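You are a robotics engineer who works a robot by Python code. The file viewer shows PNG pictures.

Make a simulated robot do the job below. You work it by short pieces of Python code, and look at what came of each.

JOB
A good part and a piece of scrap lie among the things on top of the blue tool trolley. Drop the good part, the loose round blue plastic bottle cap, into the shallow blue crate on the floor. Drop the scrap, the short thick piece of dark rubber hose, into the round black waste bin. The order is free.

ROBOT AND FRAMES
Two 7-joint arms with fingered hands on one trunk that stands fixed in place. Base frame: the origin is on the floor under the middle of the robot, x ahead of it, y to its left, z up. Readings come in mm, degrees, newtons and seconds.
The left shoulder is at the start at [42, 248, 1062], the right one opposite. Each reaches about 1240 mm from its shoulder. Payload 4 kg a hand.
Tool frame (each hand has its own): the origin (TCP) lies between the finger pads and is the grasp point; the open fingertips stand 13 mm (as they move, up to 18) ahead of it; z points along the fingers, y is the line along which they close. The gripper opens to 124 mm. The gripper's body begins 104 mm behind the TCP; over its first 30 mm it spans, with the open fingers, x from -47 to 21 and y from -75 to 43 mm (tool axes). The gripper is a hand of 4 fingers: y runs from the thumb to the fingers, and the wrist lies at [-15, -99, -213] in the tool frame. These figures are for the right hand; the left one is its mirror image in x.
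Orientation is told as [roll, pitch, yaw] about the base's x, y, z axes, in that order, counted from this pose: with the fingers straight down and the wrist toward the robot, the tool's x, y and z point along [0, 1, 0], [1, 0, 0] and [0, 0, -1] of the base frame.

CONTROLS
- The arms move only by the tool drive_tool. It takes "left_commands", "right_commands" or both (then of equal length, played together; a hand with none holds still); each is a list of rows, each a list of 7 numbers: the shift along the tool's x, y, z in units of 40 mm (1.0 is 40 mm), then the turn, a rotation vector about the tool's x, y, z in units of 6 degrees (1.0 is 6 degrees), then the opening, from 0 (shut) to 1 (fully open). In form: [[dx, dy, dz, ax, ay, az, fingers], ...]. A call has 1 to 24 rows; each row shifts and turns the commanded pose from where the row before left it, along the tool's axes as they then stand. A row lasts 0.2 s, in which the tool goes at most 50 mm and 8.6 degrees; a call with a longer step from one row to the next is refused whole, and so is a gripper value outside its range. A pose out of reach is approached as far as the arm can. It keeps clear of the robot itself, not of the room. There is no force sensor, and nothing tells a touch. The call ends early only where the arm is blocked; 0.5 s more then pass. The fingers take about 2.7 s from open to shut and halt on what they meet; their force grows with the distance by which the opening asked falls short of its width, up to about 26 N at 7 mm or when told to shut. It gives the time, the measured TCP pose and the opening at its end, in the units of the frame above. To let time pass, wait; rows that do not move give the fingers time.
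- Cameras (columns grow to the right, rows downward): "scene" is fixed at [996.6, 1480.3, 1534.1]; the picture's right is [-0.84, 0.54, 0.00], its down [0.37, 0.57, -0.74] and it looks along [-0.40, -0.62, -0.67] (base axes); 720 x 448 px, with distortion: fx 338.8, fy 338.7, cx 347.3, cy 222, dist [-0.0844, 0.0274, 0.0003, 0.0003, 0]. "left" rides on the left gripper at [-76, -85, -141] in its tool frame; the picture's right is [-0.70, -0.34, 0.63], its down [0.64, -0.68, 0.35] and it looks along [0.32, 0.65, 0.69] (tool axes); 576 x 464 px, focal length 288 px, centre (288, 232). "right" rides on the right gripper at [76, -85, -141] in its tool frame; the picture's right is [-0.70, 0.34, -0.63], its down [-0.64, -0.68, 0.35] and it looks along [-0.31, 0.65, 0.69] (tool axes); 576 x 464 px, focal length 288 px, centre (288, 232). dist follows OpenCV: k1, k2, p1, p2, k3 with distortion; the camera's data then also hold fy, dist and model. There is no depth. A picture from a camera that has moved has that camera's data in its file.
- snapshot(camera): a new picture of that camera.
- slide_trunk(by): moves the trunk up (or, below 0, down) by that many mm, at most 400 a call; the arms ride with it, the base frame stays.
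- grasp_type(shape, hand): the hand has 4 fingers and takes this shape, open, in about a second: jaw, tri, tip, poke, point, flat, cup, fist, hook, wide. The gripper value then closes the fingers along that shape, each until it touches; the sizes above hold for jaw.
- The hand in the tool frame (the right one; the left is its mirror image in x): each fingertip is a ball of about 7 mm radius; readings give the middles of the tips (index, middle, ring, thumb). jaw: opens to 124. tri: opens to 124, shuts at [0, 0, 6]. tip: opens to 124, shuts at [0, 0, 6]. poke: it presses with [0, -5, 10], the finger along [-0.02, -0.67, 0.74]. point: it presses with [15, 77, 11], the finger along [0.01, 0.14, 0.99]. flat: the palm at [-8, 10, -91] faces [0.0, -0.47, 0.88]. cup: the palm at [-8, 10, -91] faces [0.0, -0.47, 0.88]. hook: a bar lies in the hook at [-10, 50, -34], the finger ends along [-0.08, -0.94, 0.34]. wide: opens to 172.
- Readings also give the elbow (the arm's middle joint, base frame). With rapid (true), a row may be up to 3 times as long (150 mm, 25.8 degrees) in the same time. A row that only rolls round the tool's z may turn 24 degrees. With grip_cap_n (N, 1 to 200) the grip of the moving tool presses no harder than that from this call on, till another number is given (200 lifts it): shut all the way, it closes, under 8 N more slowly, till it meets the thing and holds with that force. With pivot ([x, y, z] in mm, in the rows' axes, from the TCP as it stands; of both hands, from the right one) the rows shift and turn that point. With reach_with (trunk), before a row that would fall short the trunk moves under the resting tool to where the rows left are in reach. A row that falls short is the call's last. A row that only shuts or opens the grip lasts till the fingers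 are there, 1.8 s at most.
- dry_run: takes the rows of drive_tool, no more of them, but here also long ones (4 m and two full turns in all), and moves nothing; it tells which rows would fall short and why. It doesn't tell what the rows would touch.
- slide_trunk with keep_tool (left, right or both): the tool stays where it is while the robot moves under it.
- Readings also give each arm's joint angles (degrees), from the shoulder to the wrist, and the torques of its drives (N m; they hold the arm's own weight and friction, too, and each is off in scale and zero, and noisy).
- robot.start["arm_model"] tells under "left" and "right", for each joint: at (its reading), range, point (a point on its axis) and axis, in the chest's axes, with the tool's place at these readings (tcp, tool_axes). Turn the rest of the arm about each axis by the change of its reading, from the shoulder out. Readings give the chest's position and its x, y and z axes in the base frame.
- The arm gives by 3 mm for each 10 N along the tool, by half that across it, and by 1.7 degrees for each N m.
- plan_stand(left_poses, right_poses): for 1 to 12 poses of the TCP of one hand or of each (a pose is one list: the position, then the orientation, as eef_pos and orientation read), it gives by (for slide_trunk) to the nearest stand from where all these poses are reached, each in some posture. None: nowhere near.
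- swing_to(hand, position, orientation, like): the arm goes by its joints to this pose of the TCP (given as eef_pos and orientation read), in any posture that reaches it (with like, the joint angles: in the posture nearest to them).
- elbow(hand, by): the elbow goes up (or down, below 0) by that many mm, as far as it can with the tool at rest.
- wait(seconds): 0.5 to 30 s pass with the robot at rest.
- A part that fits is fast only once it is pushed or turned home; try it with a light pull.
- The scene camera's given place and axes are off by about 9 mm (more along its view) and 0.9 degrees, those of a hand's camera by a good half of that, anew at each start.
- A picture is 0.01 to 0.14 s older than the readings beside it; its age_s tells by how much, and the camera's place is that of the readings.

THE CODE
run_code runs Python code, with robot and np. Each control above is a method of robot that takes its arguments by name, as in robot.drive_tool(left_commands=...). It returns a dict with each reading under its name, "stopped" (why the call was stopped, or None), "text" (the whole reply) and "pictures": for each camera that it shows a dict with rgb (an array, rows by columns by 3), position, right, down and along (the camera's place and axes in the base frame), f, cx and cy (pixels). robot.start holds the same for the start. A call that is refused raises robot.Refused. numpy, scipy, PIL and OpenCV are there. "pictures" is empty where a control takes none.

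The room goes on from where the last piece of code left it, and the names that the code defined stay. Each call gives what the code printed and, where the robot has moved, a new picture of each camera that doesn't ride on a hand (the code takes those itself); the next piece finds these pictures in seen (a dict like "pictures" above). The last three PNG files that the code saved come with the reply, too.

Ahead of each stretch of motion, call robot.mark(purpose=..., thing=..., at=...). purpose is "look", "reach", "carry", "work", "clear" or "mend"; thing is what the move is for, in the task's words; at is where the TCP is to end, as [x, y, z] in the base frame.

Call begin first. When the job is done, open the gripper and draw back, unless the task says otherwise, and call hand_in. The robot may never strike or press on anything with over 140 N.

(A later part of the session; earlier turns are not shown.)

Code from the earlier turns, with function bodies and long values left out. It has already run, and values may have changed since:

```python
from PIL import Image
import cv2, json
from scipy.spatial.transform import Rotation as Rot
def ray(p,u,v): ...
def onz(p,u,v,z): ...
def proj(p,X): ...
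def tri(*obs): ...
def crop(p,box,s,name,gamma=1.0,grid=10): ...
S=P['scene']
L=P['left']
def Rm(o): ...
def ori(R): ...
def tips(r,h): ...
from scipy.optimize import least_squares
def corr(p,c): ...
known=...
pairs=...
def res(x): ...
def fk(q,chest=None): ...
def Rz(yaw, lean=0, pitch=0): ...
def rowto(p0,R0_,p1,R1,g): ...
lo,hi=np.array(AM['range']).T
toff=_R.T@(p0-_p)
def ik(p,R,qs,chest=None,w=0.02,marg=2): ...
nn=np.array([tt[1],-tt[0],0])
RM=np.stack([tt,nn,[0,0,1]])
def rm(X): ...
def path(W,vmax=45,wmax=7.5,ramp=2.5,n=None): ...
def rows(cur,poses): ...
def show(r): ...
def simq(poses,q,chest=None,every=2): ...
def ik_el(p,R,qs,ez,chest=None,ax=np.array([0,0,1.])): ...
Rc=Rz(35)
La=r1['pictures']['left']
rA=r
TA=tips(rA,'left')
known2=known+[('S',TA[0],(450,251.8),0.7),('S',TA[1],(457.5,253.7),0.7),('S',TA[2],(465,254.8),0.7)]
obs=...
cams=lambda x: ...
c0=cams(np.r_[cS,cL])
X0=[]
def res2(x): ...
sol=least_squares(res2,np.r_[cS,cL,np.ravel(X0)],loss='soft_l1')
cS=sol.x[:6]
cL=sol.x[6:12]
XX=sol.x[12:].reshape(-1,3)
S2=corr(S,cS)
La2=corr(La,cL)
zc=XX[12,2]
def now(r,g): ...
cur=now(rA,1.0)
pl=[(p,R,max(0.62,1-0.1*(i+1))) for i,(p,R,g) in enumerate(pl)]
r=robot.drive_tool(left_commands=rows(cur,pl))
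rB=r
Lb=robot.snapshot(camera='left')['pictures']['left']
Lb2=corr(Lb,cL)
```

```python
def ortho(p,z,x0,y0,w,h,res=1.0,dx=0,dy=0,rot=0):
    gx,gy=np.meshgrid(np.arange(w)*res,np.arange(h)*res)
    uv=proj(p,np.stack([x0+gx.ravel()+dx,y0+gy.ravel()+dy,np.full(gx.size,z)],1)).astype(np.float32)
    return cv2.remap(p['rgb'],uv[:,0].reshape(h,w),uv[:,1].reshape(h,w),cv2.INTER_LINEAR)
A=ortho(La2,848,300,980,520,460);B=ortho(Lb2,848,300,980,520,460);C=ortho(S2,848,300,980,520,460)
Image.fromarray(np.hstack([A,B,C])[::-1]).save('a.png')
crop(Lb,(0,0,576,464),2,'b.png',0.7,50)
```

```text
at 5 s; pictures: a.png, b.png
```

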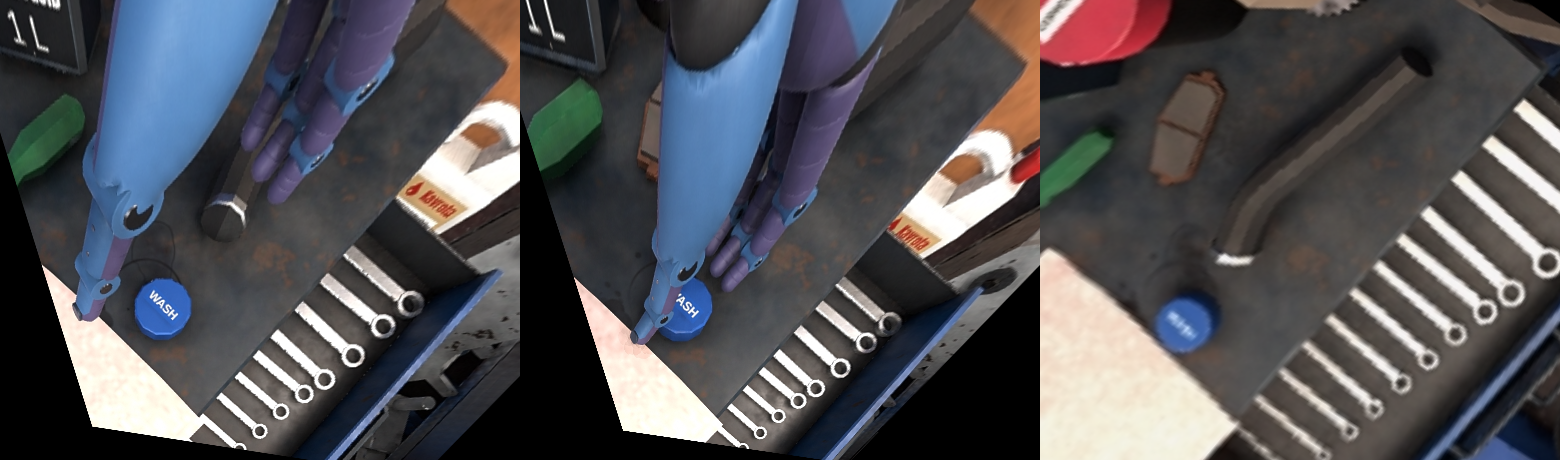

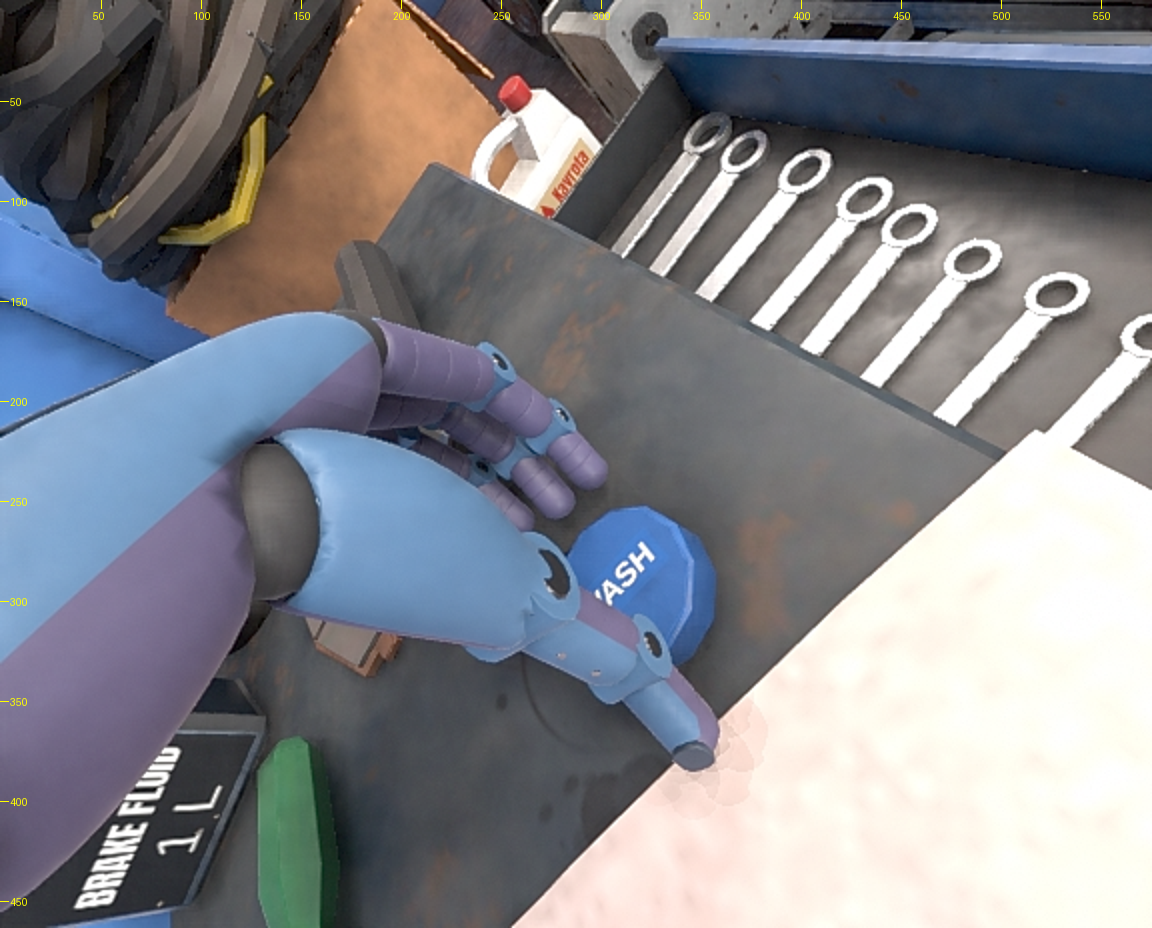

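```python
sift=cv2.SIFT_create(contrastThreshold=0.01)
def match(pa,pb,ratio=0.7):
    f=lambda p:cv2.resize(cv2.cvtColor(p['rgb'],cv2.COLOR_RGB2GRAY),None,fx=2,fy=2,interpolation=cv2.INTER_CUBIC)
    ka,da=sift.detectAndCompute(f(pa),None);kb,db=sift.detectAndCompute(f(pb),None)
    out=[]
    for m,n in cv2.BFMatcher().knnMatch(da,db,k=2):
        if m.distance<ratio*n.distance:
            a=(np.array(ka[m.queryIdx].pt)-.5)/2;b=(np.array(kb[m.trainIdx].pt)-.5)/2
            if np.linalg.norm(a-b)>6: out.append((a,b))
    return out
M=[]
for a,b in match(La,Lb):
    X,e=tri((La2,*a),(Lb2,*b))
    if np.linalg.norm(proj(La2,X)[0]-a)<2 and -50<X[2]<1100: M.append((a,b,X))
print(len(M))
# table patches by NCC in rectified views
def patchmatch(pa,pb,x,y,z,s=22,m=10):
    a=ortho(pa,z,x-s,y-s,2*s+1,2*s+1).astype(np.float32);b=ortho(pb,z,x-s-m,y-s-m,2*(s+m)+1,2*(s+m)+1).astype(np.float32)
    f=lambda i:cv2.GaussianBlur(i[...,0]-i[...,2],(0,0),1.2)
    c=cv2.matchTemplate(f(b),f(a),cv2.TM_CCOEFF_NORMED);j,i=np.unravel_index(c.argmax(),c.shape)
    if not(0<i<2*m and 0<j<2*m): return None
    di=.5*(c[j,i-1]-c[j,i+1])/(c[j,i-1]-2*c[j,i]+c[j,i+1]);dj=.5*(c[j-1,i]-c[j+1,i])/(c[j-1,i]-2*c[j,i]+c[j+1,i])
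    return proj(pa,[x,y,z])[0],proj(pb,[x+i+di-m,y+j+dj-m,z])[0],c.max(),(i+di-m,j+dj-m)
TP=[]
for x,y in [(472,1082),(575,1182),(560,1175),(590,1185),(680,1262),(695,1300),(715,1290)]:
    k=patchmatch(La2,Lb2,x,y,848,s=16);k2=patchmatch(La2,S2,x,y,848,s=16,m=12)
    if k: print((x,y),round(k[2],2),np.round(k[3],1),tri((La2,*k[0]),(Lb2,*k[1])), k2 and (round(k2[2],2),np.round(k2[3],1)));TP.append((k,k2))
for a,b,X in M:
    if X[2]>780: print(a.round(),X)
```

```text
227
(472, 1082) 0.99 [-1.  -1.9] (array([ 474.2, 1085.3,  835.1]), [0.0, 0.0]) (np.float32(0.58), array([ 3.2, -4.2]))
(575, 1182) 0.99 [-1.4 -1.7] (array([ 578. , 1185.4,  843. ]), [0.0, 0.0]) (np.float32(0.94), array([-5.4, -3.3]))
(560, 1175) 0.78 [ 0.4 -2.3] (array([ 562.7, 1176.8,  844.3]), [0.9, 0.9]) (np.float32(0.97), array([-5.6, -3.2]))
(590, 1185) 0.99 [-1.5 -1.6] (array([ 593. , 1188.2,  843.3]), [0.0, 0.0]) (np.float32(0.95), array([-5.3, -3.3]))
(680, 1262) 0.99 [-1.4 -0.8] (array([ 681.9, 1264.2,  845.9]), [0.2, 0.2]) (np.float32(0.98), array([-6.7, -4.6]))
(695, 1300) 0.99 [-1.1 -1. ] (array([ 697. , 1302.2,  846.1]), [0.0, 0.0]) (np.float32(0.98), array([-6.7, -5.5]))
(715, 1290) 0.64 [-6.7 -1.2] (array([ 720.6, 1298.2,  841.7]), [2.0, 2.0]) (np.float32(0.92), array([-5.9, -7.5]))
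[ 35. 128.] [1595.8 3609.7 1052.4]
[ 39. 130.] [1593.9 3609.7 1029. ]
[ 54. 173.] [ 739.8 1900.8 1008.3]
[ 81. 138.] [ 766.7 1704.7 1011.7]
[104. 112.] [ 775.2 1583.7 1012.4]
[108. 138.] [ 728.4 1575.3  992.2]
[123. 443.] [ 304.1 1380.1  904.9]
[126. 444.] [ 303.2 1377.8  902.9]
[127.  76.] [ 808.6 1495.1 1015.3]
[131.  64.] [ 827.8 1490.6 1018.7]
[133. 428.] [ 319.9 1372.7  903. ]
[133. 440.] [ 305.9 1379.7  894.8]
[133. 420.] [ 327.1 1374.   904.1]
[134. 422.] [ 325.5 1371.8  903.2]
[136. 418.] [ 329.  1371.7  902.9]
[137. 440.] [ 305.  1380.1  890.6]
[138. 414.] [ 333.7 1370.6  902.3]
[139. 436.] [ 309.9 1377.6  890.9]
[141. 412.] [ 335.  1370.3  899.9]
[141. 425.] [ 321.  1373.9  893.8]
[143. 402.] [ 345.3 1368.1  902.2]
[144. 413.] [ 334.2 1369.3  896.9]
[144. 413.] [ 334.2 1369.3  896.9]
[145. 399.] [ 349.3 1366.2  902. ]
[146. 409.] [ 338.  1370.5  894.9]
[146. 411.] [ 335.4 1370.   893.9]
[147. 402.] [ 345.3 1367.6  897.2]
[147. 404.] [ 343.5 1366.7  896.9]
[149. 411.] [ 335.4 1370.   890.7]
[149. 411.] [ 335.4 1370.   890.7]
[149. 416.] [ 330.7 1371.2  888.3]
[150. 401.] [ 346.3 1365.6  894.7]
[151. 412.] [ 334.5 1367.7  889.4]
[151. 404.] [ 342.5 1368.7  890.8]
[151. 404.] [ 342.5 1368.7  890.8]
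[152. 396.] [ 351.7 1367.3  893.2]
[153. 421.] [ 323.2 1375.   879.8]
[153. 445.] [ 296.4 1382.8  867. ]
[153. 445.] [ 296.4 1382.8  867. ]
[154. 398.] [ 348.9 1368.   890.3]
[154. 398.] [ 348.9 1368.   890.3]
[155. 391.] [ 357.  1364.8  893.1]
[155. 422.] [ 322.4 1374.6  877. ]
[155. 422.] [ 322.4 1374.6  877. ]
[156. 419.] [ 326.9 1370.2  879.9]
[156. 410.] [ 337.6 1366.3  884.9]
[157. 421.] [ 324.2 1372.4  876.3]
[157. 390.] [ 357.9 1363.6  890.9]
[158. 394.] [ 354.1 1364.1  889.3]
[160. 386.] [ 362.8 1361.3  891. ]
[162. 134.] [ 751.9 1505.4  931.1]
[163. 443.] [ 297.6 1378.6  856.8]
[164. 393.] [ 355.4 1359.7  884.4]
[167. 413.] [ 331.  1373.6  864.6]
[171. 399.] [ 346.1 1371.6  865.6]
[172. 403.] [ 342.5 1370.1  863.5]
[173.  58.] [ 835.3 1424.7  981.1]
[174.  92.] [ 818.7 1470.6  948.2]
[174. 400.] [ 345.6 1367.9  863.2]
[174. 400.] [ 345.6 1367.9  863.2]
[174. 396.] [ 350.5 1366.8  865.4]
[174.  57.] [ 836.1 1420.7  980.4]
[176. 102.] [ 822.9 1499.7  929.2]
[176. 395.] [ 351.2 1365.9  863.4]
[176.  55.] [ 842.7 1421.4  978.7]
[183. 395.] [ 351.7 1366.2  854. ]
[192. 368.] [ 382.5 1362.1  852.1]
[218. 107.] [ 903.1 1518.1  835.1]
[220.  47.] [ 965.9 1446.2  903. ]
[232.  70.] [ 959.2 1460.8  856.9]
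[243. 146.] [ 729.6 1369.5  847.1]
[249. 142.] [ 736.  1356.6  846.7]
[250.  54.] [ 906.6 1361.8  883.3]
[257.  50.] [ 876.9 1324.9  895. ]
[266. 114.] [ 866.1 1400.4  787.6]
[266. 114.] [ 861.1 1396.4  790.1]
[268.  67.] [1002.7 1418.1  796.4]
[271.  74.] [ 954.2 1390.7  804.7]
[276. 167.] [ 661.9 1281.4  846. ]
[276. 176.] [ 646.1 1278.5  845.6]
[282.  73.] [ 956.5 1368.7  793.9]
[283.  74.] [ 944.3 1362.1  795.9]
[303.  58.] [ 958.2 1312.4  796.4]
[326. 200.] [ 589.7 1190.9  842.3]
[326. 206.] [ 581.8 1189.6  842.8]
[326. 206.] [ 581.8 1189.6  842.8]
[330. 208.] [ 577.9 1184.5  842.5]
[334. 212.] [ 571.2 1178.1  842.8]
[334. 212.] [ 571.2 1178.1  842.8]
[337. 182.] [ 609.6 1177.1  843.2]
[337. 182.] [ 609.6 1177.1  843.2]
[341. 196.] [ 590.5 1171.2  842.2]
[344. 197.] [ 587.6 1166.8  842.6]
[361. 313.] [ 461.3 1133.3  858. ]
[361. 313.] [ 461.3 1133.3  858. ]
[366. 309.] [ 464.8 1129.8  856. ]
[367. 316.] [ 459.1 1128.   856.9]
[370. 313.] [ 461.4 1125.5  857.6]
[370. 313.] [ 461.4 1125.5  857.6]
[370. 301.] [ 471.8 1125.8  857.7]
[371. 310.] [ 463.6 1124.2  858.7]
[371. 305.] [ 468.1 1124.9  856.8]
[371. 302.] [ 470.9 1124.8  857.1]
[374. 304.] [ 469.2 1122.1  858.1]
[374. 304.] [ 469.2 1122.1  858.1]
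[374. 301.] [ 472.  1122.   857.8]
[376. 302.] [ 470.7 1120.9  857.3]
[376. 302.] [ 470.7 1120.9  857.3]
[376. 298.] [ 474.3 1120.7  857.9]
[376. 298.] [ 474.3 1120.7  857.9]
[376. 307.] [ 466.6 1119.9  858. ]
[377. 304.] [ 469.4 1119.8  856.6]
[377. 300.] [ 472.4 1119.7  856.5]
[380. 303.] [ 470.3 1117.   857. ]
[426. 326.] [ 456.3 1086.1  841.9]
[436. 354.] [ 437.1 1080.4  838.6]
[466. 415.] [ 400.4 1063.9  835.9]
[469. 377.] [ 424. 1061.  833.]
[471. 399.] [ 410.8 1060.3  836.7]
[472. 385.] [ 419.4 1059.6  831.5]
[476. 337.] [ 451.7 1054.8  832. ]
[476. 337.] [ 451.7 1054.8  832. ]
[476. 395.] [ 413.9 1057.   835.1]
[476. 395.] [ 413.9 1057.   835.1]
[482. 289.] [ 487.2 1047.6  834.4]
[486. 396.] [ 414.2 1051.8  833.6]
[486. 320.] [ 464.7 1047.3  833.9]
[490. 420.] [ 400.9 1050.   840.2]
[514. 317.] [ 468.2 1031.2  829.1]
[514. 317.] [ 468.2 1031.2  829.1]
[536. 383.] [ 427.  1025.3  809.5]
at 5 s; pictures: none, as the robot has not moved
```

```python
def trivec(ca,a,cb,b):
    def rs(p,uv):
        d=((uv[:,:1]-p['cx'])/p['f'])*p['right']+((uv[:,1:]-p['cy'])/p['f'])*p['down']+p['along'];return d/np.linalg.norm(d,axis=1,keepdims=True)
    da,db=rs(ca,a),rs(cb,b);w=ca['position']-cb['position'];bb=(da*db).sum(1);d_=da@w;e_=db@w
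    s=(bb*e_-d_)/(1-bb*bb);t=(e_-bb*d_)/(1-bb*bb)
    return (ca['position']+s[:,None]*da+cb['position']+t[:,None]*db)/2
Ma=np.array([m[0] for m in M]);Mb=np.array([m[1] for m in M])
tab=[i for i,m in enumerate(M) if (838<m[2][2]<848 and 240<m[0][0]<430)]
Ta=np.array([Ma[i] for i in tab]+[k[0] for k,k2 in TP if k[2]>.95]);Tb=np.array([Mb[i] for i in tab]+[k[1] for k,k2 in TP if k[2]>.95])
TS=[(k2[0],k2[1]) for k,k2 in TP if k2 and k2[2]>.93]
def cams3(x): return {'S':corr(S,x[:6]),'L':corr(corr(L,x[6:12]),x[12:18]),'A':corr(corr(La,x[6:12]),x[18:24]),'B':corr(corr(Lb,x[6:12]),x[24:30])}
TB=tips(rB,'left')
known3=known2+[('B',TB[0],(293.8,234.5),1.5),('B',TB[1],(277.3,249),1.5)]
def res3(x):
    c=cams3(x);zt=x[30];X=x[31:].reshape(-1,3)
    r=[x[:3]/np.array([5,5,9]),x[3:6]/0.6,x[6:9]/3.5,x[9:12]/0.35,x[12:30]/np.tile([.6,.6,.6,.15,.15,.15],3)]
    for k,Q,uv,sg in known3: r.append((proj(c[k],Q)[0]-uv)/sg)
    for o,Q in zip(obs,X):
        for k,uv in o.items(): r.append((proj(c[k],Q)[0]-uv)/1.0)
    r.append(np.array([X[2,2]-zt,X[3,2]-zt])/3)
    Q=trivec(c['A'],Ma,c['B'],Mb);r.append((proj(c['B'],Q)-Mb).ravel()/0.3)
    Q=np.array([onz(c['A'],*a,zt) for a in Ta]);r.append((proj(c['B'],Q)-Tb).ravel()/0.3)
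    for a,b in TS: r.append((proj(c['S'],onz(c['A'],*a,zt))[0]-b)/0.5)
    return np.concatenate(r)
sol3=least_squares(res3,np.r_[cS,cL,np.zeros(18),845,XX.ravel()],loss='soft_l1');x=sol3.x
print(x[:31].round(2),sol3.cost);C3=cams3(x);X3=x[31:].reshape(-1,3);print(X3[[0,1,2,3,11,12]].round(1))
cov=np.linalg.inv(sol3.jac.T@sol3.jac);print('sd zt',cov[30,30]**.5)
print('H',tri((C3['A'],377.5,300.5),(C3['B'],321.5,276.3)))
print('top vertex',tri((C3['A'],398.7,305),(C3['B'],346,279)),'bot',tri((C3['A'],405,309),(C3['B'],357.5,286.5)))
```

```text
[-1.8000e+00  7.1500e+00  2.7800e+00 -4.4000e-01 -9.1000e-01 -4.0000e-02
 -4.4600e+00  3.0200e+00  5.0000e-02 -2.7000e-01  3.0000e-01 -7.1000e-01
  1.0000e-02  6.0000e-02  1.0000e-01 -1.0000e-02  3.0000e-02 -2.0000e-02
  7.7000e-01  6.0000e-01 -1.2000e-01 -1.0000e-02 -7.0000e-02 -2.0000e-02
 -1.7100e+00 -5.9000e-01  2.0000e-02 -2.0000e-02  9.0000e-02 -2.0000e-02
  8.5072e+02] 153.30693591857357
[[ 778.2  600.4  260.2]
 [ 633.7  382.1  104.3]
 [ 805.9 1370.7  846.7]
 [ 497.1 1022.5  849.2]
 [ 550.   705.6  593.7]
 [ 457.9 1122.8  865.5]]
sd zt 1.0797125796801983
H (array([ 468.8, 1113.6,  870. ]), [0.3, 0.3])
top vertex (array([ 466.5, 1097.1,  869.4]), [0.2, 0.2]) bot (array([ 466.2, 1098.4,  851.8]), [0.0, 0.0])
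at 5 s; pictures: none, as the robot has not moved
```

```python
cS=x[:6].copy();cL=x[6:12].copy();S2=corr(S,cS);ZT=851
cur=now(rB,0.62)
pc=cur[0]+np.array([0,0,-6.8])
pl=[(cur[0]+[0,0,-4],cur[1],0.58),(pc,cur[1],0.53),(pc,cur[1],0.33)]
r=robot.drive_tool(left_commands=rows(cur,pl));show(r);rC=r
Lc=robot.snapshot(camera='left')['pictures']['left']
crop(Lc,(180,150,440,400),4,'a.png',0.8,20)
```

```text
stopped None
time_s 6.9
left_eef_pos [457.4, 1122.4, 867.0]
left_orientation [0.1, 0.2, 35.2]
left_opening 52.1
left_fingertips [[-8.2, 33.7, 4.8], [9.1, 33.5, 5.1], [25.1, 31.4, -0.5], [1.4, -31.8, 7.1]]
left_joint angles [-12.3, 75.2, 49.9, 64.2, 66.3, -70.9, -3.7]
left_elbow [24.9, 758.6, 956.4]
chest position [5.7, 5.1, 1065.9]
right_eef_pos [770.9, 81.9, 1152.3]
at 7 s; pictures: scene, a.png
```

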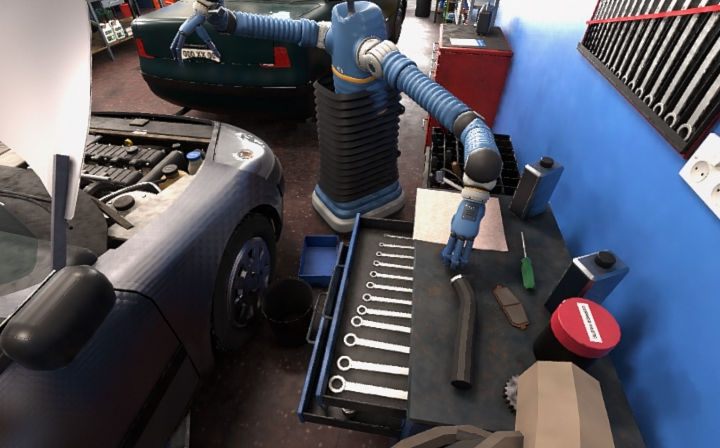

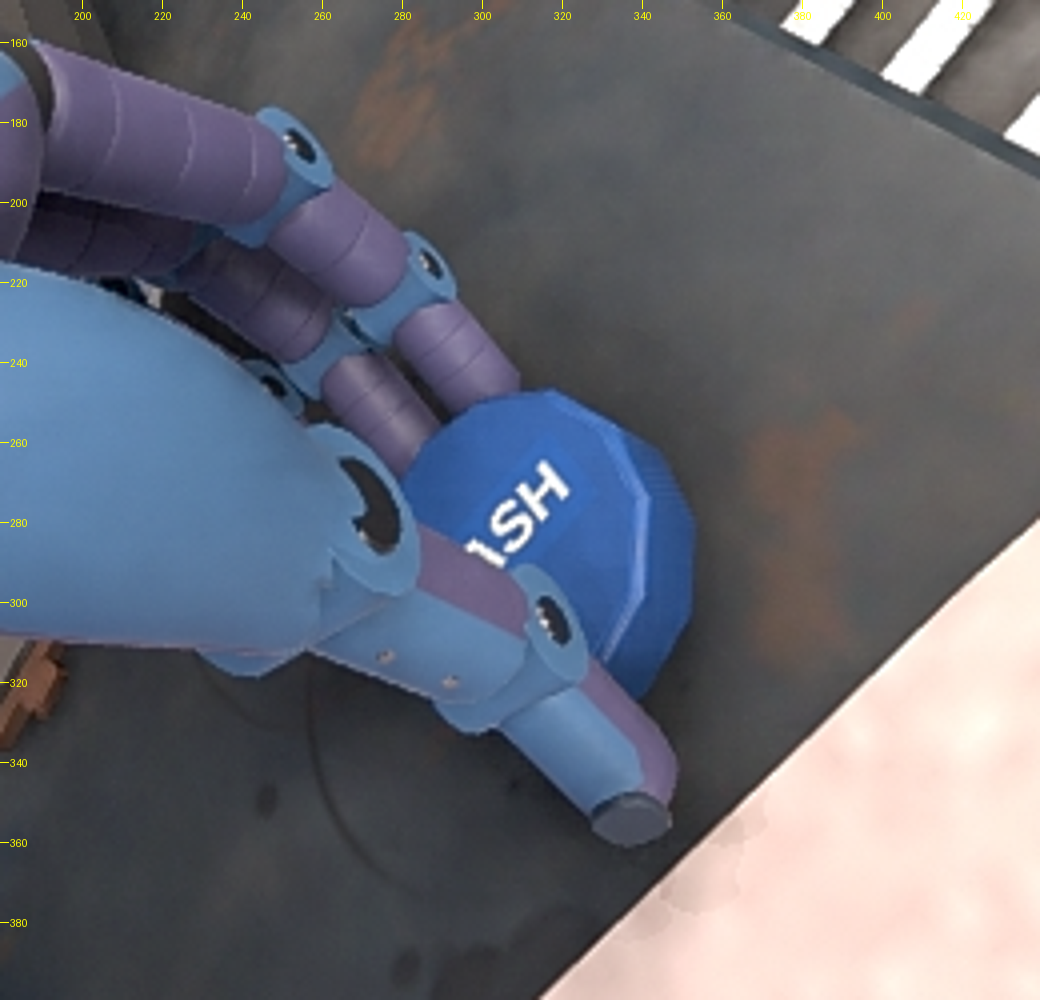

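```python
L2=C3['L']
zr=104
cc=[onz(S2,298,275,zr),onz(S2,304.7,235.3,zr),onz(S2,337.5,235,zr),onz(L2,500,351,zr)];print(np.round(cc),np.mean(cc,0))
crate=np.mean(cc,0)
def B(t,n,z): return RM.T@np.array([t,n,z],float)
chest=(rC['chest position'],rC['chest axes'])
cur=now(rC,0.33);g=0.33
W=[cur,(B(1135,-405,925),Rz(35),g),(B(1020,-250,960),Rz(35,0,5),g),(B(780,30,830),Rz(35,0,12),g),(B(610,125,480),Rz(30,0,8),g),(np.r_[crate[:2],170],Rz(28),g),(np.r_[crate[:2],88],Rz(28),g)]
pl=path(W,vmax=46);print(len(pl))
qc=simq(pl,np.array(rC['left_joint angles']),chest)
rw=rows(cur,pl)
print(robot.dry_run(left_commands=rw[:24])['text'])
```

```text
[[633. 382. 104.]
 [467. 134. 104.]
 [301. 238. 104.]
 [471. 490. 104.]] [468.12582579 311.12740233 104.        ]
34
0 [1139. -413.  881.] q [-12.  77.  49.  63.  67. -71.  -4.] e 0.0 elb [ 585. -488.  964.] wr [1047. -449. 1094.]
2 [1119. -382.  940.] q [-12.  77.  53.  69.  65. -77.   0.] e 0.0 elb [ 584. -489.  967.] wr [1024. -420. 1152.]
4 [1066. -310.  956.] q [-13.  72.  56.  85.  60. -81.  10.] e 0.0 elb [ 567. -496.  932.] wr [ 963. -349. 1164.]
6 [1010. -238.  960.] q [-13.  69.  56.  99.  56. -84.  21.] e 0.0 elb [ 554. -499.  907.] wr [ 897. -279. 1162.]
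8 [ 953. -167.  947.] q [-14.  67.  53. 111.  52. -85.  31.] e 0.0 elb [ 544. -501.  891.] wr [ 832. -210. 1145.]
10 [898. -99. 921.] q [-15.  67.  47. 120.  47. -86.  42.] e 0.0 elb [ 543. -500.  887.] wr [ 771. -143. 1115.]
12 [843. -36. 885.] q [-15.  69.  39. 128.  42. -86.  54.] e 0.0 elb [ 551. -497.  897.] wr [ 712.  -80. 1076.]
14 [789.  21. 839.] q [-13.  74.  26. 134.  35. -85.  68.] e 0.0 elb [ 573. -488.  927.] wr [ 655.  -24. 1027.]
16 [739.  63. 776.] q [ -2.  75.   3. 138.  26. -86.  79.] e 0.0 elb [ 593. -465.  925.] wr [604.  14. 963.]
18 [696.  88. 700.] q [  4.  66. -11. 138.  15. -88.  78.] e 0.0 elb [ 575. -441.  843.] wr [563.  38. 888.]
20 [659. 106. 618.] q [  3.  59. -19. 135.   4. -86.  79.] e 0.0 elb [ 545. -427.  784.] wr [530.  54. 809.]
22 [627. 119. 533.] q [  2.  54. -26. 130.  -3. -82.  79.] e 0.0 elb [ 512. -416.  739.] wr [505.  65. 728.]
24 [600. 128. 447.] q [  1.  49. -31. 123.  -8. -76.  80.] e 0.0 elb [ 482. -403.  703.] wr [487.  75. 646.]
26 [575. 134. 359.] q [  1.  44. -35. 115. -11. -71.  81.] e 0.0 elb [ 453. -386.  672.] wr [472.  83. 565.]
28 [554. 137. 270.] q [  1.  39. -38. 104. -14. -64.  83.] e 0.0 elb [ 426. -363.  644.] wr [461.  88. 481.]
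30 [545. 139. 179.] q [  3.  34. -40.  92. -18. -56.  85.] e 0.0 elb [ 403. -331.  617.] wr [456.  91. 392.]
32 [545. 139. 102.] q [  5.  29. -41.  79. -22. -48.  89.] e 0.0 elb [ 383. -294.  595.] wr [457.  91. 315.]
33 [545. 139.  88.] q [  6.  28. -41.  77. -23. -47.  90.] e 0.0 elb [ 380. -286.  591.] wr [457.  91. 301.]
every row is in reach
left fingertips at the last pose, as now bent (base frame): [[538.0, 381.0, 490.0], [529.0, 396.0, 490.0], [518.0, 408.0, 495.0], [477.0, 356.0, 479.0]]
at 7 s; pictures: scene
```

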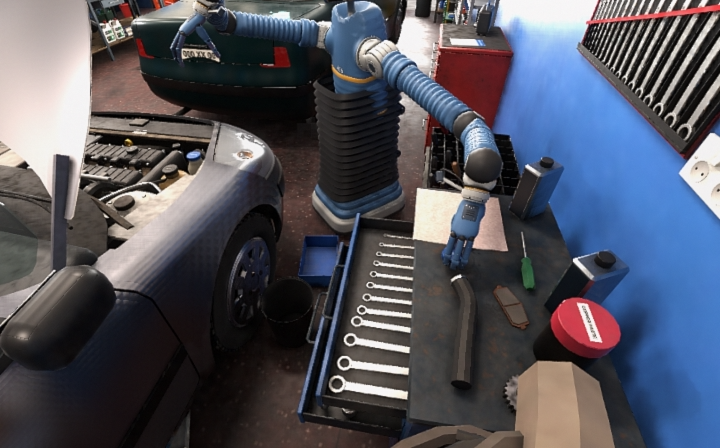

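```python
BOX={'trolley':([862,-760,0],[1565,-319,851]),'dr1':([870,-319,600],[1515,-85,750]),'dr2':([880,-319,450],[1515,-20,600]),'rack':([50,-780,0],[850,-345,800]),'car':([380,315,0],[2500,1500,830]),'can':([880,-720,850],[990,-590,1070]),'bin':([850,55,0],[1090,295,262])}
def bodypts(q,chest):
    p,R,pts=fk(q,chest);p=p+R@toff;out=[]
    for s in np.linspace(.3,1,6): out.append((pts[1]+(pts[3]-pts[1])*s,57,'upper'))
    for s in np.linspace(0,1,8): out.append((pts[3]+(pts[5]-pts[3])*s,57,'fore'))
    for v,rad in [((15,-60,-165),50),((12,0,-110),42),((12,45,-60),35),((5,0,-20),45),((-76,-85,-141),28)]: out.append((p+R@np.array(v),rad,'hand'))
    return out
def clear(q,chest,skip=()):
    bp=bodypts(q,chest);X=np.array([b[0] for b in bp])@RM.T;rad=np.array([b[1] for b in bp]);o={}
    for k,(a,b) in BOX.items():
        if k in skip: continue
        d=np.linalg.norm(np.maximum(0,np.maximum(np.array(a)-X,X-np.array(b))),axis=1)-rad;i=d.argmin();o[k]=(round(d[i]),bp[i][2])
    return o
def swingclear(qa,qb,chest,n=16,skip=()):
    o={}
    for s in np.linspace(0,1,n):
        for k,v in clear(qa+(qb-qa)*s,chest,skip).items():
            if k not in o or v[0]<o[k][0]: o[k]=(v[0],v[1],round(float(s),2))
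    return o
# is the arm's own choice close to least joint motion?
qq=np.array(rA['left_joint angles']);pA,RA,_=fk(qq,chest);pB,RB,_=fk(np.array(rB['left_joint angles']),chest)
for s in np.linspace(0,1,6)[1:]: qq,_=ik(pA+(pB-pA)*s,RB,qq,chest,w=.05)
print(qq.round(1),rB['left_joint angles'])
qC=np.array(rC['left_joint angles'])
q1,_=ik(B(1125,-390,940),Rz(35),qC,chest,w=.05)
for yaw in (0,30):
  for en in (-230,-130,-30):
    q2,e=ik_el(np.r_[crate[:2],200],Rz(yaw),np.array([60,30,-90,85,0,-50,90.]),en,chest,nn)
    print(yaw,en,q2.round(),round(e),rm(fk(q2,chest)[2][3]),swingclear(q1,q2,chest))
```

```text
[-11.3  75.2  49.9  64.4  65.8 -71.6  -3.6] [-12.3, 75.4, 50.3, 64.4, 66.3, -71.3, -3.5]
0 -230 [  47.   50. -106.   95.  -15.  -47.  111.] 0 [ 636. -230.  772.] {'trolley': (-45, 'hand', 0.13), 'dr1': (-57, 'fore', 0.4), 'dr2': (-50, 'hand', 0.53), 'rack': (-54, 'upper', 0.67), 'car': (115, 'hand', 0.93), 'can': (86, 'fore', 0.0), 'bin': (8, 'hand', 0.73)}
0 -130 [  65.   43. -133.   95.  -15.  -51.  130.] 0 [ 673. -130.  818.] {'trolley': (-45, 'hand', 0.13), 'dr1': (-57, 'fore', 0.4), 'dr2': (-50, 'hand', 0.47), 'rack': (-48, 'upper', 0.53), 'car': (80, 'hand', 0.8), 'can': (86, 'fore', 0.0), 'bin': (13, 'hand', 0.67)}
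0 -30 [  71.   37. -145.   95.  -14.  -53.  140.] 2 [678. -66. 838.] {'trolley': (-45, 'hand', 0.13), 'dr1': (-57, 'fore', 0.33), 'dr2': (-45, 'hand', 0.27), 'rack': (-52, 'upper', 0.47), 'car': (44, 'hand', 0.73), 'can': (86, 'fore', 0.0), 'bin': (14, 'hand', 0.6)}
30 -230 [ 40.  47. -96.  95.  -5. -66. 123.] 0 [ 607. -230.  735.] {'trolley': (-45, 'hand', 0.13), 'dr1': (-57, 'fore', 0.4), 'dr2': (-50, 'hand', 0.53), 'rack': (-57, 'upper', 0.6), 'car': (102, 'hand', 0.93), 'can': (86, 'fore', 0.0), 'bin': (25, 'hand', 0.73)}
30 -130 [  60.   42. -124.   95.    2.  -66.  140.] 0 [ 656. -130.  789.] {'trolley': (-45, 'hand', 0.13), 'dr1': (-57, 'fore', 0.4), 'dr2': (-50, 'hand', 0.47), 'rack': (-53, 'upper', 0.53), 'car': (64, 'hand', 0.8), 'can': (86, 'fore', 0.0), 'bin': (29, 'hand', 0.67)}
30 -30 [  71.   33. -144.   95.    7.  -65.  155.] 0 [665. -30. 828.] {'trolley': (-45, 'hand', 0.13), 'dr1': (-57, 'fore', 0.33), 'dr2': (-50, 'hand', 0.4), 'rack': (-57, 'upper', 0.4), 'car': (12, 'hand', 0.73), 'can': (86, 'fore', 0.0), 'bin': (30, 'hand', 0.53)}
at 7 s; pictures: none, as the robot has not moved
```

```python
def simclear(poses,q,chest,verbose=3,skip=()):
    o={}
    for i,(p,R,g) in enumerate(poses):
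        q,e=ik(np.array(p)-R@toff,R,q,chest,w=0.05);c=clear(q,chest,skip)
        for k,v in c.items():
            if i<3 and k=='trolley' and v[1]=='hand': continue
            if k not in o or v[0]<o[k][0]: o[k]=(v[0],v[1],i)
        if verbose and (i%verbose==0 or i==len(poses)-1): pts=fk(q,chest)[2];print(i,rm(p),'q',q.round(),'e',round(e,1),'elb',rm(pts[3]),'wr',rm(pts[5]))
    print(len(poses),o);return q
W=[cur,(B(1138,-402,925),Rz(35),g),(B(1120,-260,965),Rz(30,0,5),g),(B(1040,20,900),Rz(20,0,12),g),(B(880,135,650),Rz(15,0,12),g),(B(640,142,330),Rz(15,0,4),g),(np.r_[crate[:2],160],Rz(15),g),(np.r_[crate[:2],88],Rz(15),g)]
pl=path(W,vmax=47);qc=simclear(pl,qC,chest,2)
```

```text
0 [1139. -413.  881.] q [-12.  76.  50.  65.  66. -72.  -3.] e 0.0 elb [ 582. -490.  959.] wr [1039. -445. 1101.]
2 [1135. -376.  943.] q [-12.  79.  52.  68.  67. -76.   0.] e 0.0 elb [ 591. -486.  983.] wr [1032. -412. 1161.]
4 [1125. -288.  963.] q [-12.  80.  49.  76.  67. -73.   7.] e 0.0 elb [ 595. -484.  991.] wr [1013. -332. 1176.]
6 [1109. -198.  961.] q [-13.  81.  44.  84.  68. -68.  14.] e 0.0 elb [ 599. -481. 1000.] wr [ 989. -253. 1166.]
8 [1094. -109.  947.] q [-15.  85.  38.  89.  68. -61.  23.] e 0.0 elb [ 610. -472. 1031.] wr [ 969. -174. 1146.]
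10 [1069.  -25.  922.] q [-20.  91.  34.  94.  66. -53.  34.] e 0.0 elb [ 624. -456. 1071.] wr [ 943.  -98. 1118.]
12 [1019.   38.  882.] q [-23.  93.  31. 102.  60. -49.  45.] e 0.0 elb [ 631. -447. 1083.] wr [ 892.  -43. 1075.]
14 [970.  77. 815.] q [-29.  95.  28. 108.  49. -45.  59.] e 0.0 elb [ 638. -436. 1091.] wr [ 845.   -9. 1006.]
16 [928. 105. 739.] q [-39. 100.  28. 111.  36. -41.  76.] e 0.0 elb [ 656. -406. 1106.] wr [805.  17. 931.]
18 [887. 131. 662.] q [-53. 105.  31. 112.  22. -41.  93.] e 0.0 elb [ 681. -359. 1107.] wr [767.  42. 855.]
20 [838. 150. 587.] q [-64. 111.  33. 113.  12. -44. 107.] e 0.0 elb [ 704. -307. 1092.] wr [722.  62. 783.]
22 [782. 153. 515.] q [-64. 126.  18. 114.   1. -49. 134.] e 0.0 elb [ 728. -183. 1121.] wr [670.  68. 715.]
24 [724. 149. 444.] q [-64. 145.   3. 115.  -4. -50. 161.] e 37.1 elb [ 713.  -25. 1153.] wr [633.  63. 687.]
26 [668. 143. 372.] q [-64. 145.   3. 118.  -3. -46. 160.] e 106.5 elb [ 713.  -26. 1153.] wr [615.  55. 689.]
28 [616. 142. 296.] q [-64. 145.   3. 119.  -2. -42. 160.] e 180.9 elb [ 713.  -26. 1153.] wr [604.  51. 691.]
30 [563. 140. 222.] q [-64. 145.   2. 121.  -2. -38. 160.] e 257.8 elb [ 713.  -26. 1153.] wr [592.  46. 693.]
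32 [545. 139. 134.] q [-64. 145.   2. 120.  -2. -35. 160.] e 342.5 elb [ 713.  -26. 1153.] wr [600.  40. 690.]
34 [545. 139.  88.] q [-64. 145.   1. 119.  -3. -34. 161.] e 385.5 elb [ 713.  -27. 1153.] wr [607.  38. 688.]
35 {'dr1': (123, 'hand', 18), 'dr2': (118, 'hand', 19), 'rack': (102, 'upper', 0), 'car': (118, 'hand', 22), 'can': (74, 'fore', 0), 'bin': (214, 'hand', 23), 'trolley': (80, 'hand', 3)}
at 7 s; pictures: none, as the robot has not moved
```

```python
pL=B(1135,-400,935);q1,_=ik(pL-Rz(35)@toff,Rz(35),qC,chest,w=.05)
for P1 in [(850,100,800),(780,120,700),(750,130,600),(800,140,680)]:
  for en in (-230,-150):
    R1=Rz(25,0,10)
    q2,e=ik_el(B(*P1)-R1@toff,R1,np.array([25,35,-20,115,0,-90,80.]),en,chest,nn)
    print(P1,en,q2.round(),round(e),rm(fk(q2,chest)[2][3]),swingclear(q1,q2,chest))
    print('   tcp',[tuple(int(v) for v in rm(fk(q1+(q2-q1)*s,chest)[0])) for s in (.15,.3,.5,.75)],'elb',[tuple(int(v) for v in rm(fk(q1+(q2-q1)*s,chest)[2][3])) for s in (.25,.5,.75)])
```

```text
(850, 100, 800) -230 [ 23.  33.  16. 123.  18. -97.  22.] 0 [ 521. -230.  652.] {'trolley': (-45, 'hand', 0.27), 'dr1': (-32, 'hand', 0.67), 'dr2': (118, 'hand', 0.67), 'rack': (-57, 'upper', 0.47), 'car': (176, 'hand', 1.0), 'can': (82, 'fore', 0.0), 'bin': (471, 'hand', 0.8)}
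   tcp [(1097, -359, 872), (1064, -302, 814), (1015, -198, 763), (939, -46, 753)] elb [(567, -472, 878), (549, -421, 783), (534, -338, 704)]
(850, 100, 800) -150 [  26.   23.   21.  123.   11. -100.   10.] 0 [ 490. -150.  621.] {'trolley': (-45, 'hand', 0.2), 'dr1': (-45, 'hand', 0.53), 'dr2': (97, 'hand', 0.6), 'rack': (-57, 'upper', 0.4), 'car': (176, 'hand', 1.0), 'can': (82, 'fore', 0.0), 'bin': (455, 'hand', 0.73)}
   tcp [(1094, -369, 861), (1058, -314, 795), (1009, -208, 739), (936, -48, 736)] elb [(560, -468, 858), (535, -399, 747), (513, -288, 664)]
(780, 120, 700) -230 [ 13.  23.  14. 128.   9. -91.  22.] 0 [ 417. -230.  591.] {'trolley': (-45, 'hand', 0.2), 'dr1': (-45, 'hand', 0.4), 'dr2': (20, 'hand', 0.73), 'rack': (-57, 'upper', 0.4), 'car': (139, 'hand', 1.0), 'can': (82, 'fore', 0.0), 'bin': (368, 'hand', 0.8)}
   tcp [(1092, -365, 844), (1051, -308, 760), (986, -199, 682), (888, -35, 652)] elb [(552, -476, 859), (511, -426, 747), (466, -341, 654)]
(780, 120, 700) -150 [ 16.  13.  19. 128.   4. -92.  10.] 0 [ 372. -150.  566.] {'trolley': (-45, 'hand', 0.2), 'dr1': (-45, 'hand', 0.33), 'dr2': (1, 'hand', 0.67), 'rack': (-57, 'upper', 0.33), 'car': (139, 'hand', 1.0), 'can': (82, 'fore', 0.0), 'bin': (355, 'hand', 0.8)}
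   tcp [(1089, -373, 832), (1044, -319, 740), (977, -207, 658), (881, -35, 636)] elb [(543, -472, 838), (491, -403, 711), (435, -291, 616)]
(750, 130, 600) -230 [  5.  16.  13. 125.   2. -80.  20.] 0 [ 326. -230.  562.] {'trolley': (-45, 'hand', 0.13), 'dr1': (-50, 'hand', 0.6), 'dr2': (-45, 'hand', 0.6), 'rack': (-57, 'upper', 0.4), 'car': (129, 'hand', 1.0), 'can': (82, 'fore', 0.0), 'bin': (271, 'hand', 0.8)}
   tcp [(1092, -375, 819), (1046, -324, 712), (972, -217, 607), (862, -42, 555)] elb [(539, -479, 844), (477, -429, 721), (405, -343, 623)]
(750, 130, 600) -150 [  9.   5.  19. 125.  -1. -80.   8.] 0 [ 276. -150.  544.] {'trolley': (-52, 'fore', 0.4), 'dr1': (-50, 'hand', 0.53), 'dr2': (-45, 'hand', 0.53), 'rack': (-57, 'upper', 0.33), 'car': (129, 'hand', 1.0), 'can': (82, 'fore', 0.0), 'bin': (259, 'hand', 0.8)}
   tcp [(1088, -383, 808), (1039, -334, 693), (961, -222, 584), (853, -40, 540)] elb [(530, -475, 823), (454, -406, 687), (368, -292, 589)]
(800, 140, 680) -230 [ 14.  25.  11. 123.   8. -87.  24.] 0 [ 430. -230.  597.] {'trolley': (-45, 'hand', 0.2), 'dr1': (-45, 'hand', 0.4), 'dr2': (5, 'hand', 0.73), 'rack': (-57, 'upper', 0.4), 'car': (119, 'hand', 1.0), 'can': (82, 'fore', 0.0), 'bin': (350, 'hand', 0.8)}
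   tcp [(1096, -367, 842), (1058, -311, 756), (997, -201, 672), (905, -29, 636)] elb [(554, -475, 861), (516, -425, 751), (474, -340, 660)]
(800, 140, 680) -150 [ 17.  14.  17. 123.   3. -88.  12.] 0 [ 382. -150.  569.] {'trolley': (-45, 'hand', 0.2), 'dr1': (-45, 'hand', 0.33), 'dr2': (-15, 'hand', 0.67), 'rack': (-57, 'upper', 0.33), 'car': (119, 'hand', 1.0), 'can': (82, 'fore', 0.0), 'bin': (335, 'hand', 0.8)}
   tcp [(1092, -376, 830), (1050, -323, 735), (988, -209, 647), (897, -30, 618)] elb [(545, -471, 839), (495, -403, 714), (441, -290, 619)]
at 7 s; pictures: none, as the robot has not moved
```

```python
def ik_j(p,R,qs,j,val,chest):
    def f(q):
        pp,RR,pts=fk(q,chest)
        return np.r_[pp+RR@toff-p,Rot.from_matrix(R.T@RR).as_rotvec()*300,0.5*(q[j]-val),0.001*(q-qs)]
    s=least_squares(f,np.clip(qs,lo+2.1,hi-2.1),bounds=(lo+2,hi-2));return s.x,np.linalg.norm(s.fun[:6])
pL=B(1135,-395,950);q1,_=ik(pL-Rz(35)@toff,Rz(35),qC,chest,w=.05);print(q1.round())
for P1 in [(1050,-100,950),(1000,50,900),(950,100,820),(900,120,740)]:
  for j1 in (55,75):
    R1=Rz(25,0,10)
    q2,e=ik_j(B(*P1),R1,np.array([j1,60,-50,100,30,-70,60.]),0,j1,chest)
    print(P1,q2.round(),round(e),rm(fk(q2,chest)[2][3]),swingclear(q1,q2,chest,skip=('bin','dr2','can')))
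    print('   tcp',[tuple(int(v) for v in rm(fk(q1+(q2-q1)*s,chest)[0])) for s in (.15,.3,.5,.75)],'elb',[tuple(int(v) for v in rm(fk(q1+(q2-q1)*s,chest)[2][3])) for s in (.25,.5,.75)])
```

```text
[-11.  79.  53.  66.  66. -77.  -1.]
(1050, -100, 950) [ 55.  99. -43.  97.  72. -52.  34.] 0 [ 580. -501. 1120.] {'trolley': (74, 'hand', 0.0), 'dr1': (175, 'hand', 1.0), 'rack': (131, 'upper', 0.0), 'car': (399, 'hand', 1.0)}
   tcp [(1141, -301, 981), (1141, -225, 1000), (1124, -150, 1013), (1089, -103, 1001)] elb [(617, -463, 1023), (622, -459, 1064), (609, -472, 1100)]
(1050, -100, 950) [ 75.  97. -59.  97.  70. -55.  32.] 0 [ 584. -501. 1090.] {'trolley': (74, 'hand', 0.0), 'dr1': (175, 'hand', 1.0), 'rack': (131, 'upper', 0.0), 'car': (399, 'hand', 1.0)}
   tcp [(1141, -297, 979), (1140, -220, 1000), (1123, -148, 1017), (1088, -106, 1006)] elb [(620, -459, 1018), (625, -455, 1056), (612, -471, 1085)]
(1000, 50, 900) [ 55.  85. -39. 104.  55. -64.  48.] 0 [ 641. -431. 1033.] {'trolley': (74, 'hand', 0.0), 'dr1': (162, 'hand', 0.73), 'rack': (131, 'upper', 0.0), 'car': (240, 'hand', 1.0)}
   tcp [(1133, -308, 957), (1128, -227, 956), (1107, -128, 952), (1058, -25, 935)] elb [(613, -462, 991), (628, -445, 1003), (638, -434, 1018)]
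(1000, 50, 900) [ 75.  86. -61. 104.  56. -62.  49.] 0 [ 641. -433. 1050.] {'trolley': (74, 'hand', 0.0), 'dr1': (168, 'hand', 1.0), 'rack': (131, 'upper', 0.0), 'car': (240, 'hand', 1.0)}
   tcp [(1136, -298, 957), (1131, -210, 959), (1108, -108, 957), (1058, -11, 941)] elb [(618, -457, 994), (635, -438, 1012), (642, -430, 1033)]
(950, 100, 820) [ 55.  82. -47. 110.  45. -63.  60.] 0 [ 651. -414. 1010.] {'trolley': (63, 'hand', 0.13), 'dr1': (113, 'hand', 0.67), 'rack': (127, 'upper', 0.2), 'car': (176, 'hand', 1.0)}
   tcp [(1132, -304, 944), (1125, -217, 929), (1096, -106, 906), (1033, 14, 870)] elb [(613, -461, 984), (629, -441, 987), (642, -424, 997)]
(950, 100, 820) [ 75.  84. -69. 110.  46. -61.  62.] 0 [ 653. -414. 1035.] {'trolley': (63, 'hand', 0.13), 'dr1': (125, 'hand', 0.6), 'rack': (129, 'upper', 0.07), 'car': (176, 'hand', 1.0)}
   tcp [(1135, -293, 944), (1128, -198, 932), (1098, -83, 912), (1032, 30, 876)] elb [(618, -455, 987), (637, -432, 998), (649, -418, 1016)]
(900, 120, 740) [ 55.  81. -57. 114.  36. -62.  71.] 0 [ 653. -407.  997.] {'trolley': (50, 'hand', 0.2), 'dr1': (69, 'hand', 0.6), 'rack': (122, 'upper', 0.33), 'car': (143, 'hand', 1.0)}
   tcp [(1132, -301, 932), (1122, -208, 905), (1088, -91, 864), (1007, 35, 807)] elb [(612, -461, 980), (629, -438, 980), (643, -420, 986)]
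(900, 120, 740) [ 75.  82. -79. 114.  36. -60.  74.] 0 [ 658. -404. 1024.] {'trolley': (52, 'hand', 0.13), 'dr1': (84, 'hand', 0.53), 'rack': (125, 'upper', 0.2), 'car': (143, 'hand', 1.0)}
   tcp [(1134, -290, 931), (1125, -189, 906), (1088, -66, 868), (1006, 53, 811)] elb [(618, -454, 982), (638, -429, 989), (652, -411, 1004)]
at 7 s; pictures: none, as the robot has not moved
```

```python
for P1,j1,j2 in [((950,90,850),50,80),((950,90,850),55,65),((850,110,800),50,75),((800,110,800),45,70)]:
    R1=Rz(25,0,10)
    q2,e=ik_j(B(*P1),R1,np.array([j1,j2,-40,110,40,-65,60.]),1,j2,chest)
    if abs(q2[0]-j1)>15: q2,e=ik_j(B(*P1),R1,np.array([j1,j2,-40,110,40,-65,60.]),0,j1,chest)
    print(P1,q2.round(),round(e),rm(fk(q2,chest)[2][3]),swingclear(q1,q2,chest,skip=('bin','dr2','can')))
    W=[(B(*P1),R1,g),(B(620,138,400),Rz(20,0,4),g),(np.r_[crate[:2],160],Rz(20),g),(np.r_[crate[:2],88],Rz(20),g)]
    qc=simclear(path(W,vmax=47),q2,chest,4)
```

```text
(950, 90, 850) [ 39.  80. -26. 110.  47. -68.  54.] 0 [ 645. -417.  986.] {'trolley': (64, 'hand', 0.2), 'dr1': (121, 'hand', 0.67), 'rack': (122, 'upper', 0.4), 'car': (189, 'hand', 1.0)}
0 [940.  92. 841.] q [ 38.  80. -26. 112.  46. -68.  56.] e 0.0 elb [ 643. -420.  988.] wr [ 813.   27. 1040.]
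4 [820. 113. 718.] q [ 28.  80. -31. 123.  32. -67.  72.] e 0.0 elb [ 634. -428.  964.] wr [700.  47. 920.]
8 [709. 129. 568.] q [ 19.  70. -39. 126.  13. -69.  81.] e 0.0 elb [ 611. -410.  867.] wr [596.  62. 774.]
12 [621. 138. 402.] q [ 13.  57. -47. 118.  -2. -66.  84.] e 0.0 elb [ 557. -385.  759.] wr [519.  73. 614.]
16 [553. 139. 228.] q [ 10.  45. -52. 100. -13. -58.  88.] e 0.0 elb [ 488. -345.  672.] wr [463.  80. 447.]
20 [545. 139.  88.] q [ 11.  34. -54.  78. -21. -46.  94.] e 0.0 elb [ 439. -288.  617.] wr [456.  81. 308.]
21 {'trolley': (172, 'fore', 0), 'dr1': (144, 'hand', 3), 'dr2': (144, 'hand', 5), 'rack': (-57, 'upper', 11), 'car': (121, 'hand', 17), 'can': (234, 'upper', 0), 'bin': (215, 'hand', 15)}
(950, 90, 850) [ 55.  83. -44. 110.  48. -65.  58.] 0 [ 647. -421. 1020.] {'trolley': (68, 'hand', 0.13), 'dr1': (134, 'hand', 0.67), 'rack': (129, 'upper', 0.13), 'car': (189, 'hand', 1.0)}
0 [940.  92. 841.] q [ 54.  84. -45. 112.  47. -65.  59.] e 0.0 elb [ 646. -423. 1020.] wr [ 813.   27. 1040.]
4 [820. 113. 718.] q [ 45.  83. -51. 123.  33. -65.  76.] e 0.0 elb [ 642. -425.  998.] wr [700.  47. 920.]
8 [709. 129. 568.] q [ 35.  74. -59. 126.  14. -67.  88.] e 0.0 elb [ 640. -396.  915.] wr [596.  62. 774.]
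12 [621. 138. 402.] q [ 27.  62. -65. 118.  -1. -66.  94.] e 0.0 elb [ 609. -359.  807.] wr [519.  73. 614.]
16 [553. 139. 228.] q [ 22.  49. -70. 100. -11. -60. 100.] e 0.0 elb [ 551. -315.  708.] wr [463.  80. 447.]
20 [545. 139.  88.] q [ 21.  38. -71.  78. -18. -49. 106.] e 0.0 elb [ 498. -261.  644.] wr [456.  81. 308.]
21 {'trolley': (173, 'upper', 9), 'dr1': (144, 'hand', 3), 'dr2': (144, 'hand', 5), 'rack': (-57, 'upper', 13), 'car': (121, 'hand', 17), 'can': (231, 'upper', 0), 'bin': (215, 'hand', 15)}
(850, 110, 800) [ 50.  84. -46. 122.  40. -68.  71.] 0 [ 642. -429. 1017.] {'trolley': (67, 'hand', 0.13), 'dr1': (117, 'hand', 0.6), 'rack': (130, 'upper', 0.07), 'car': (166, 'hand', 1.0)}
0 [842. 111. 789.] q [ 49.  84. -47. 123.  39. -68.  72.] e 0.0 elb [ 642. -428. 1015.] wr [715.  47. 988.]
4 [745. 125. 648.] q [ 40.  78. -54. 128.  22. -69.  84.] e 0.0 elb [ 644. -410.  957.] wr [627.  59. 851.]
8 [657. 135. 485.] q [ 30.  68. -62. 123.   5. -68.  92.] e 0.0 elb [ 627. -377.  857.] wr [549.  69. 694.]
12 [584. 139. 314.] q [ 24.  56. -67. 110.  -7. -64.  97.] e 0.0 elb [ 581. -339.  754.] wr [488.  77. 530.]
16 [545. 139. 134.] q [ 21.  42. -70.  86. -16. -53. 103.] e 0.0 elb [ 516. -283.  664.] wr [456.  81. 355.]
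18 [545. 139.  88.] q [ 20.  38. -71.  78. -19. -49. 106.] e 0.0 elb [ 497. -262.  644.] wr [456.  81. 308.]
19 {'trolley': (173, 'upper', 6), 'dr1': (156, 'hand', 0), 'dr2': (161, 'hand', 3), 'rack': (-57, 'upper', 11), 'car': (121, 'hand', 15), 'can': (231, 'upper', 0), 'bin': (214, 'hand', 13)}
(800, 110, 800) [ 45.  85. -42. 129.  38. -72.  75.] 0 [ 638. -434. 1018.] {'trolley': (70, 'hand', 0.13), 'dr1': (120, 'hand', 0.6), 'rack': (130, 'upper', 0.07), 'car': (166, 'hand', 1.0)}
0 [794. 111. 788.] q [ 44.  84. -43. 129.  37. -72.  76.] e 0.0 elb [ 638. -433. 1014.] wr [668.  47. 987.]
4 [719. 126. 640.] q [ 35.  77. -51. 130.  20. -71.  85.] e 0.0 elb [ 640. -410.  942.] wr [602.  60. 844.]
8 [648. 136. 475.] q [ 26.  66. -58. 123.   4. -69.  90.] e 0.0 elb [ 616. -380.  840.] wr [541.  69. 684.]
12 [582. 139. 307.] q [ 21.  54. -64. 109.  -7. -63.  95.] e 0.0 elb [ 568. -344.  742.] wr [487.  77. 524.]
16 [545. 139. 133.] q [ 18.  41. -67.  86. -16. -52. 101.] e 0.0 elb [ 503. -290.  657.] wr [456.  81. 353.]
18 [545. 139.  88.] q [ 18.  38. -67.  78. -19. -48. 103.] e 0.0 elb [ 485. -269.  638.] wr [456.  81. 308.]
19 {'trolley': (177, 'upper', 6), 'dr1': (169, 'hand', 0), 'dr2': (176, 'hand', 3), 'rack': (-57, 'upper', 10), 'car': (121, 'hand', 14), 'can': (231, 'upper', 0), 'bin': (213, 'hand', 13)}
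at 7 s; pictures: none, as the robot has not moved
```

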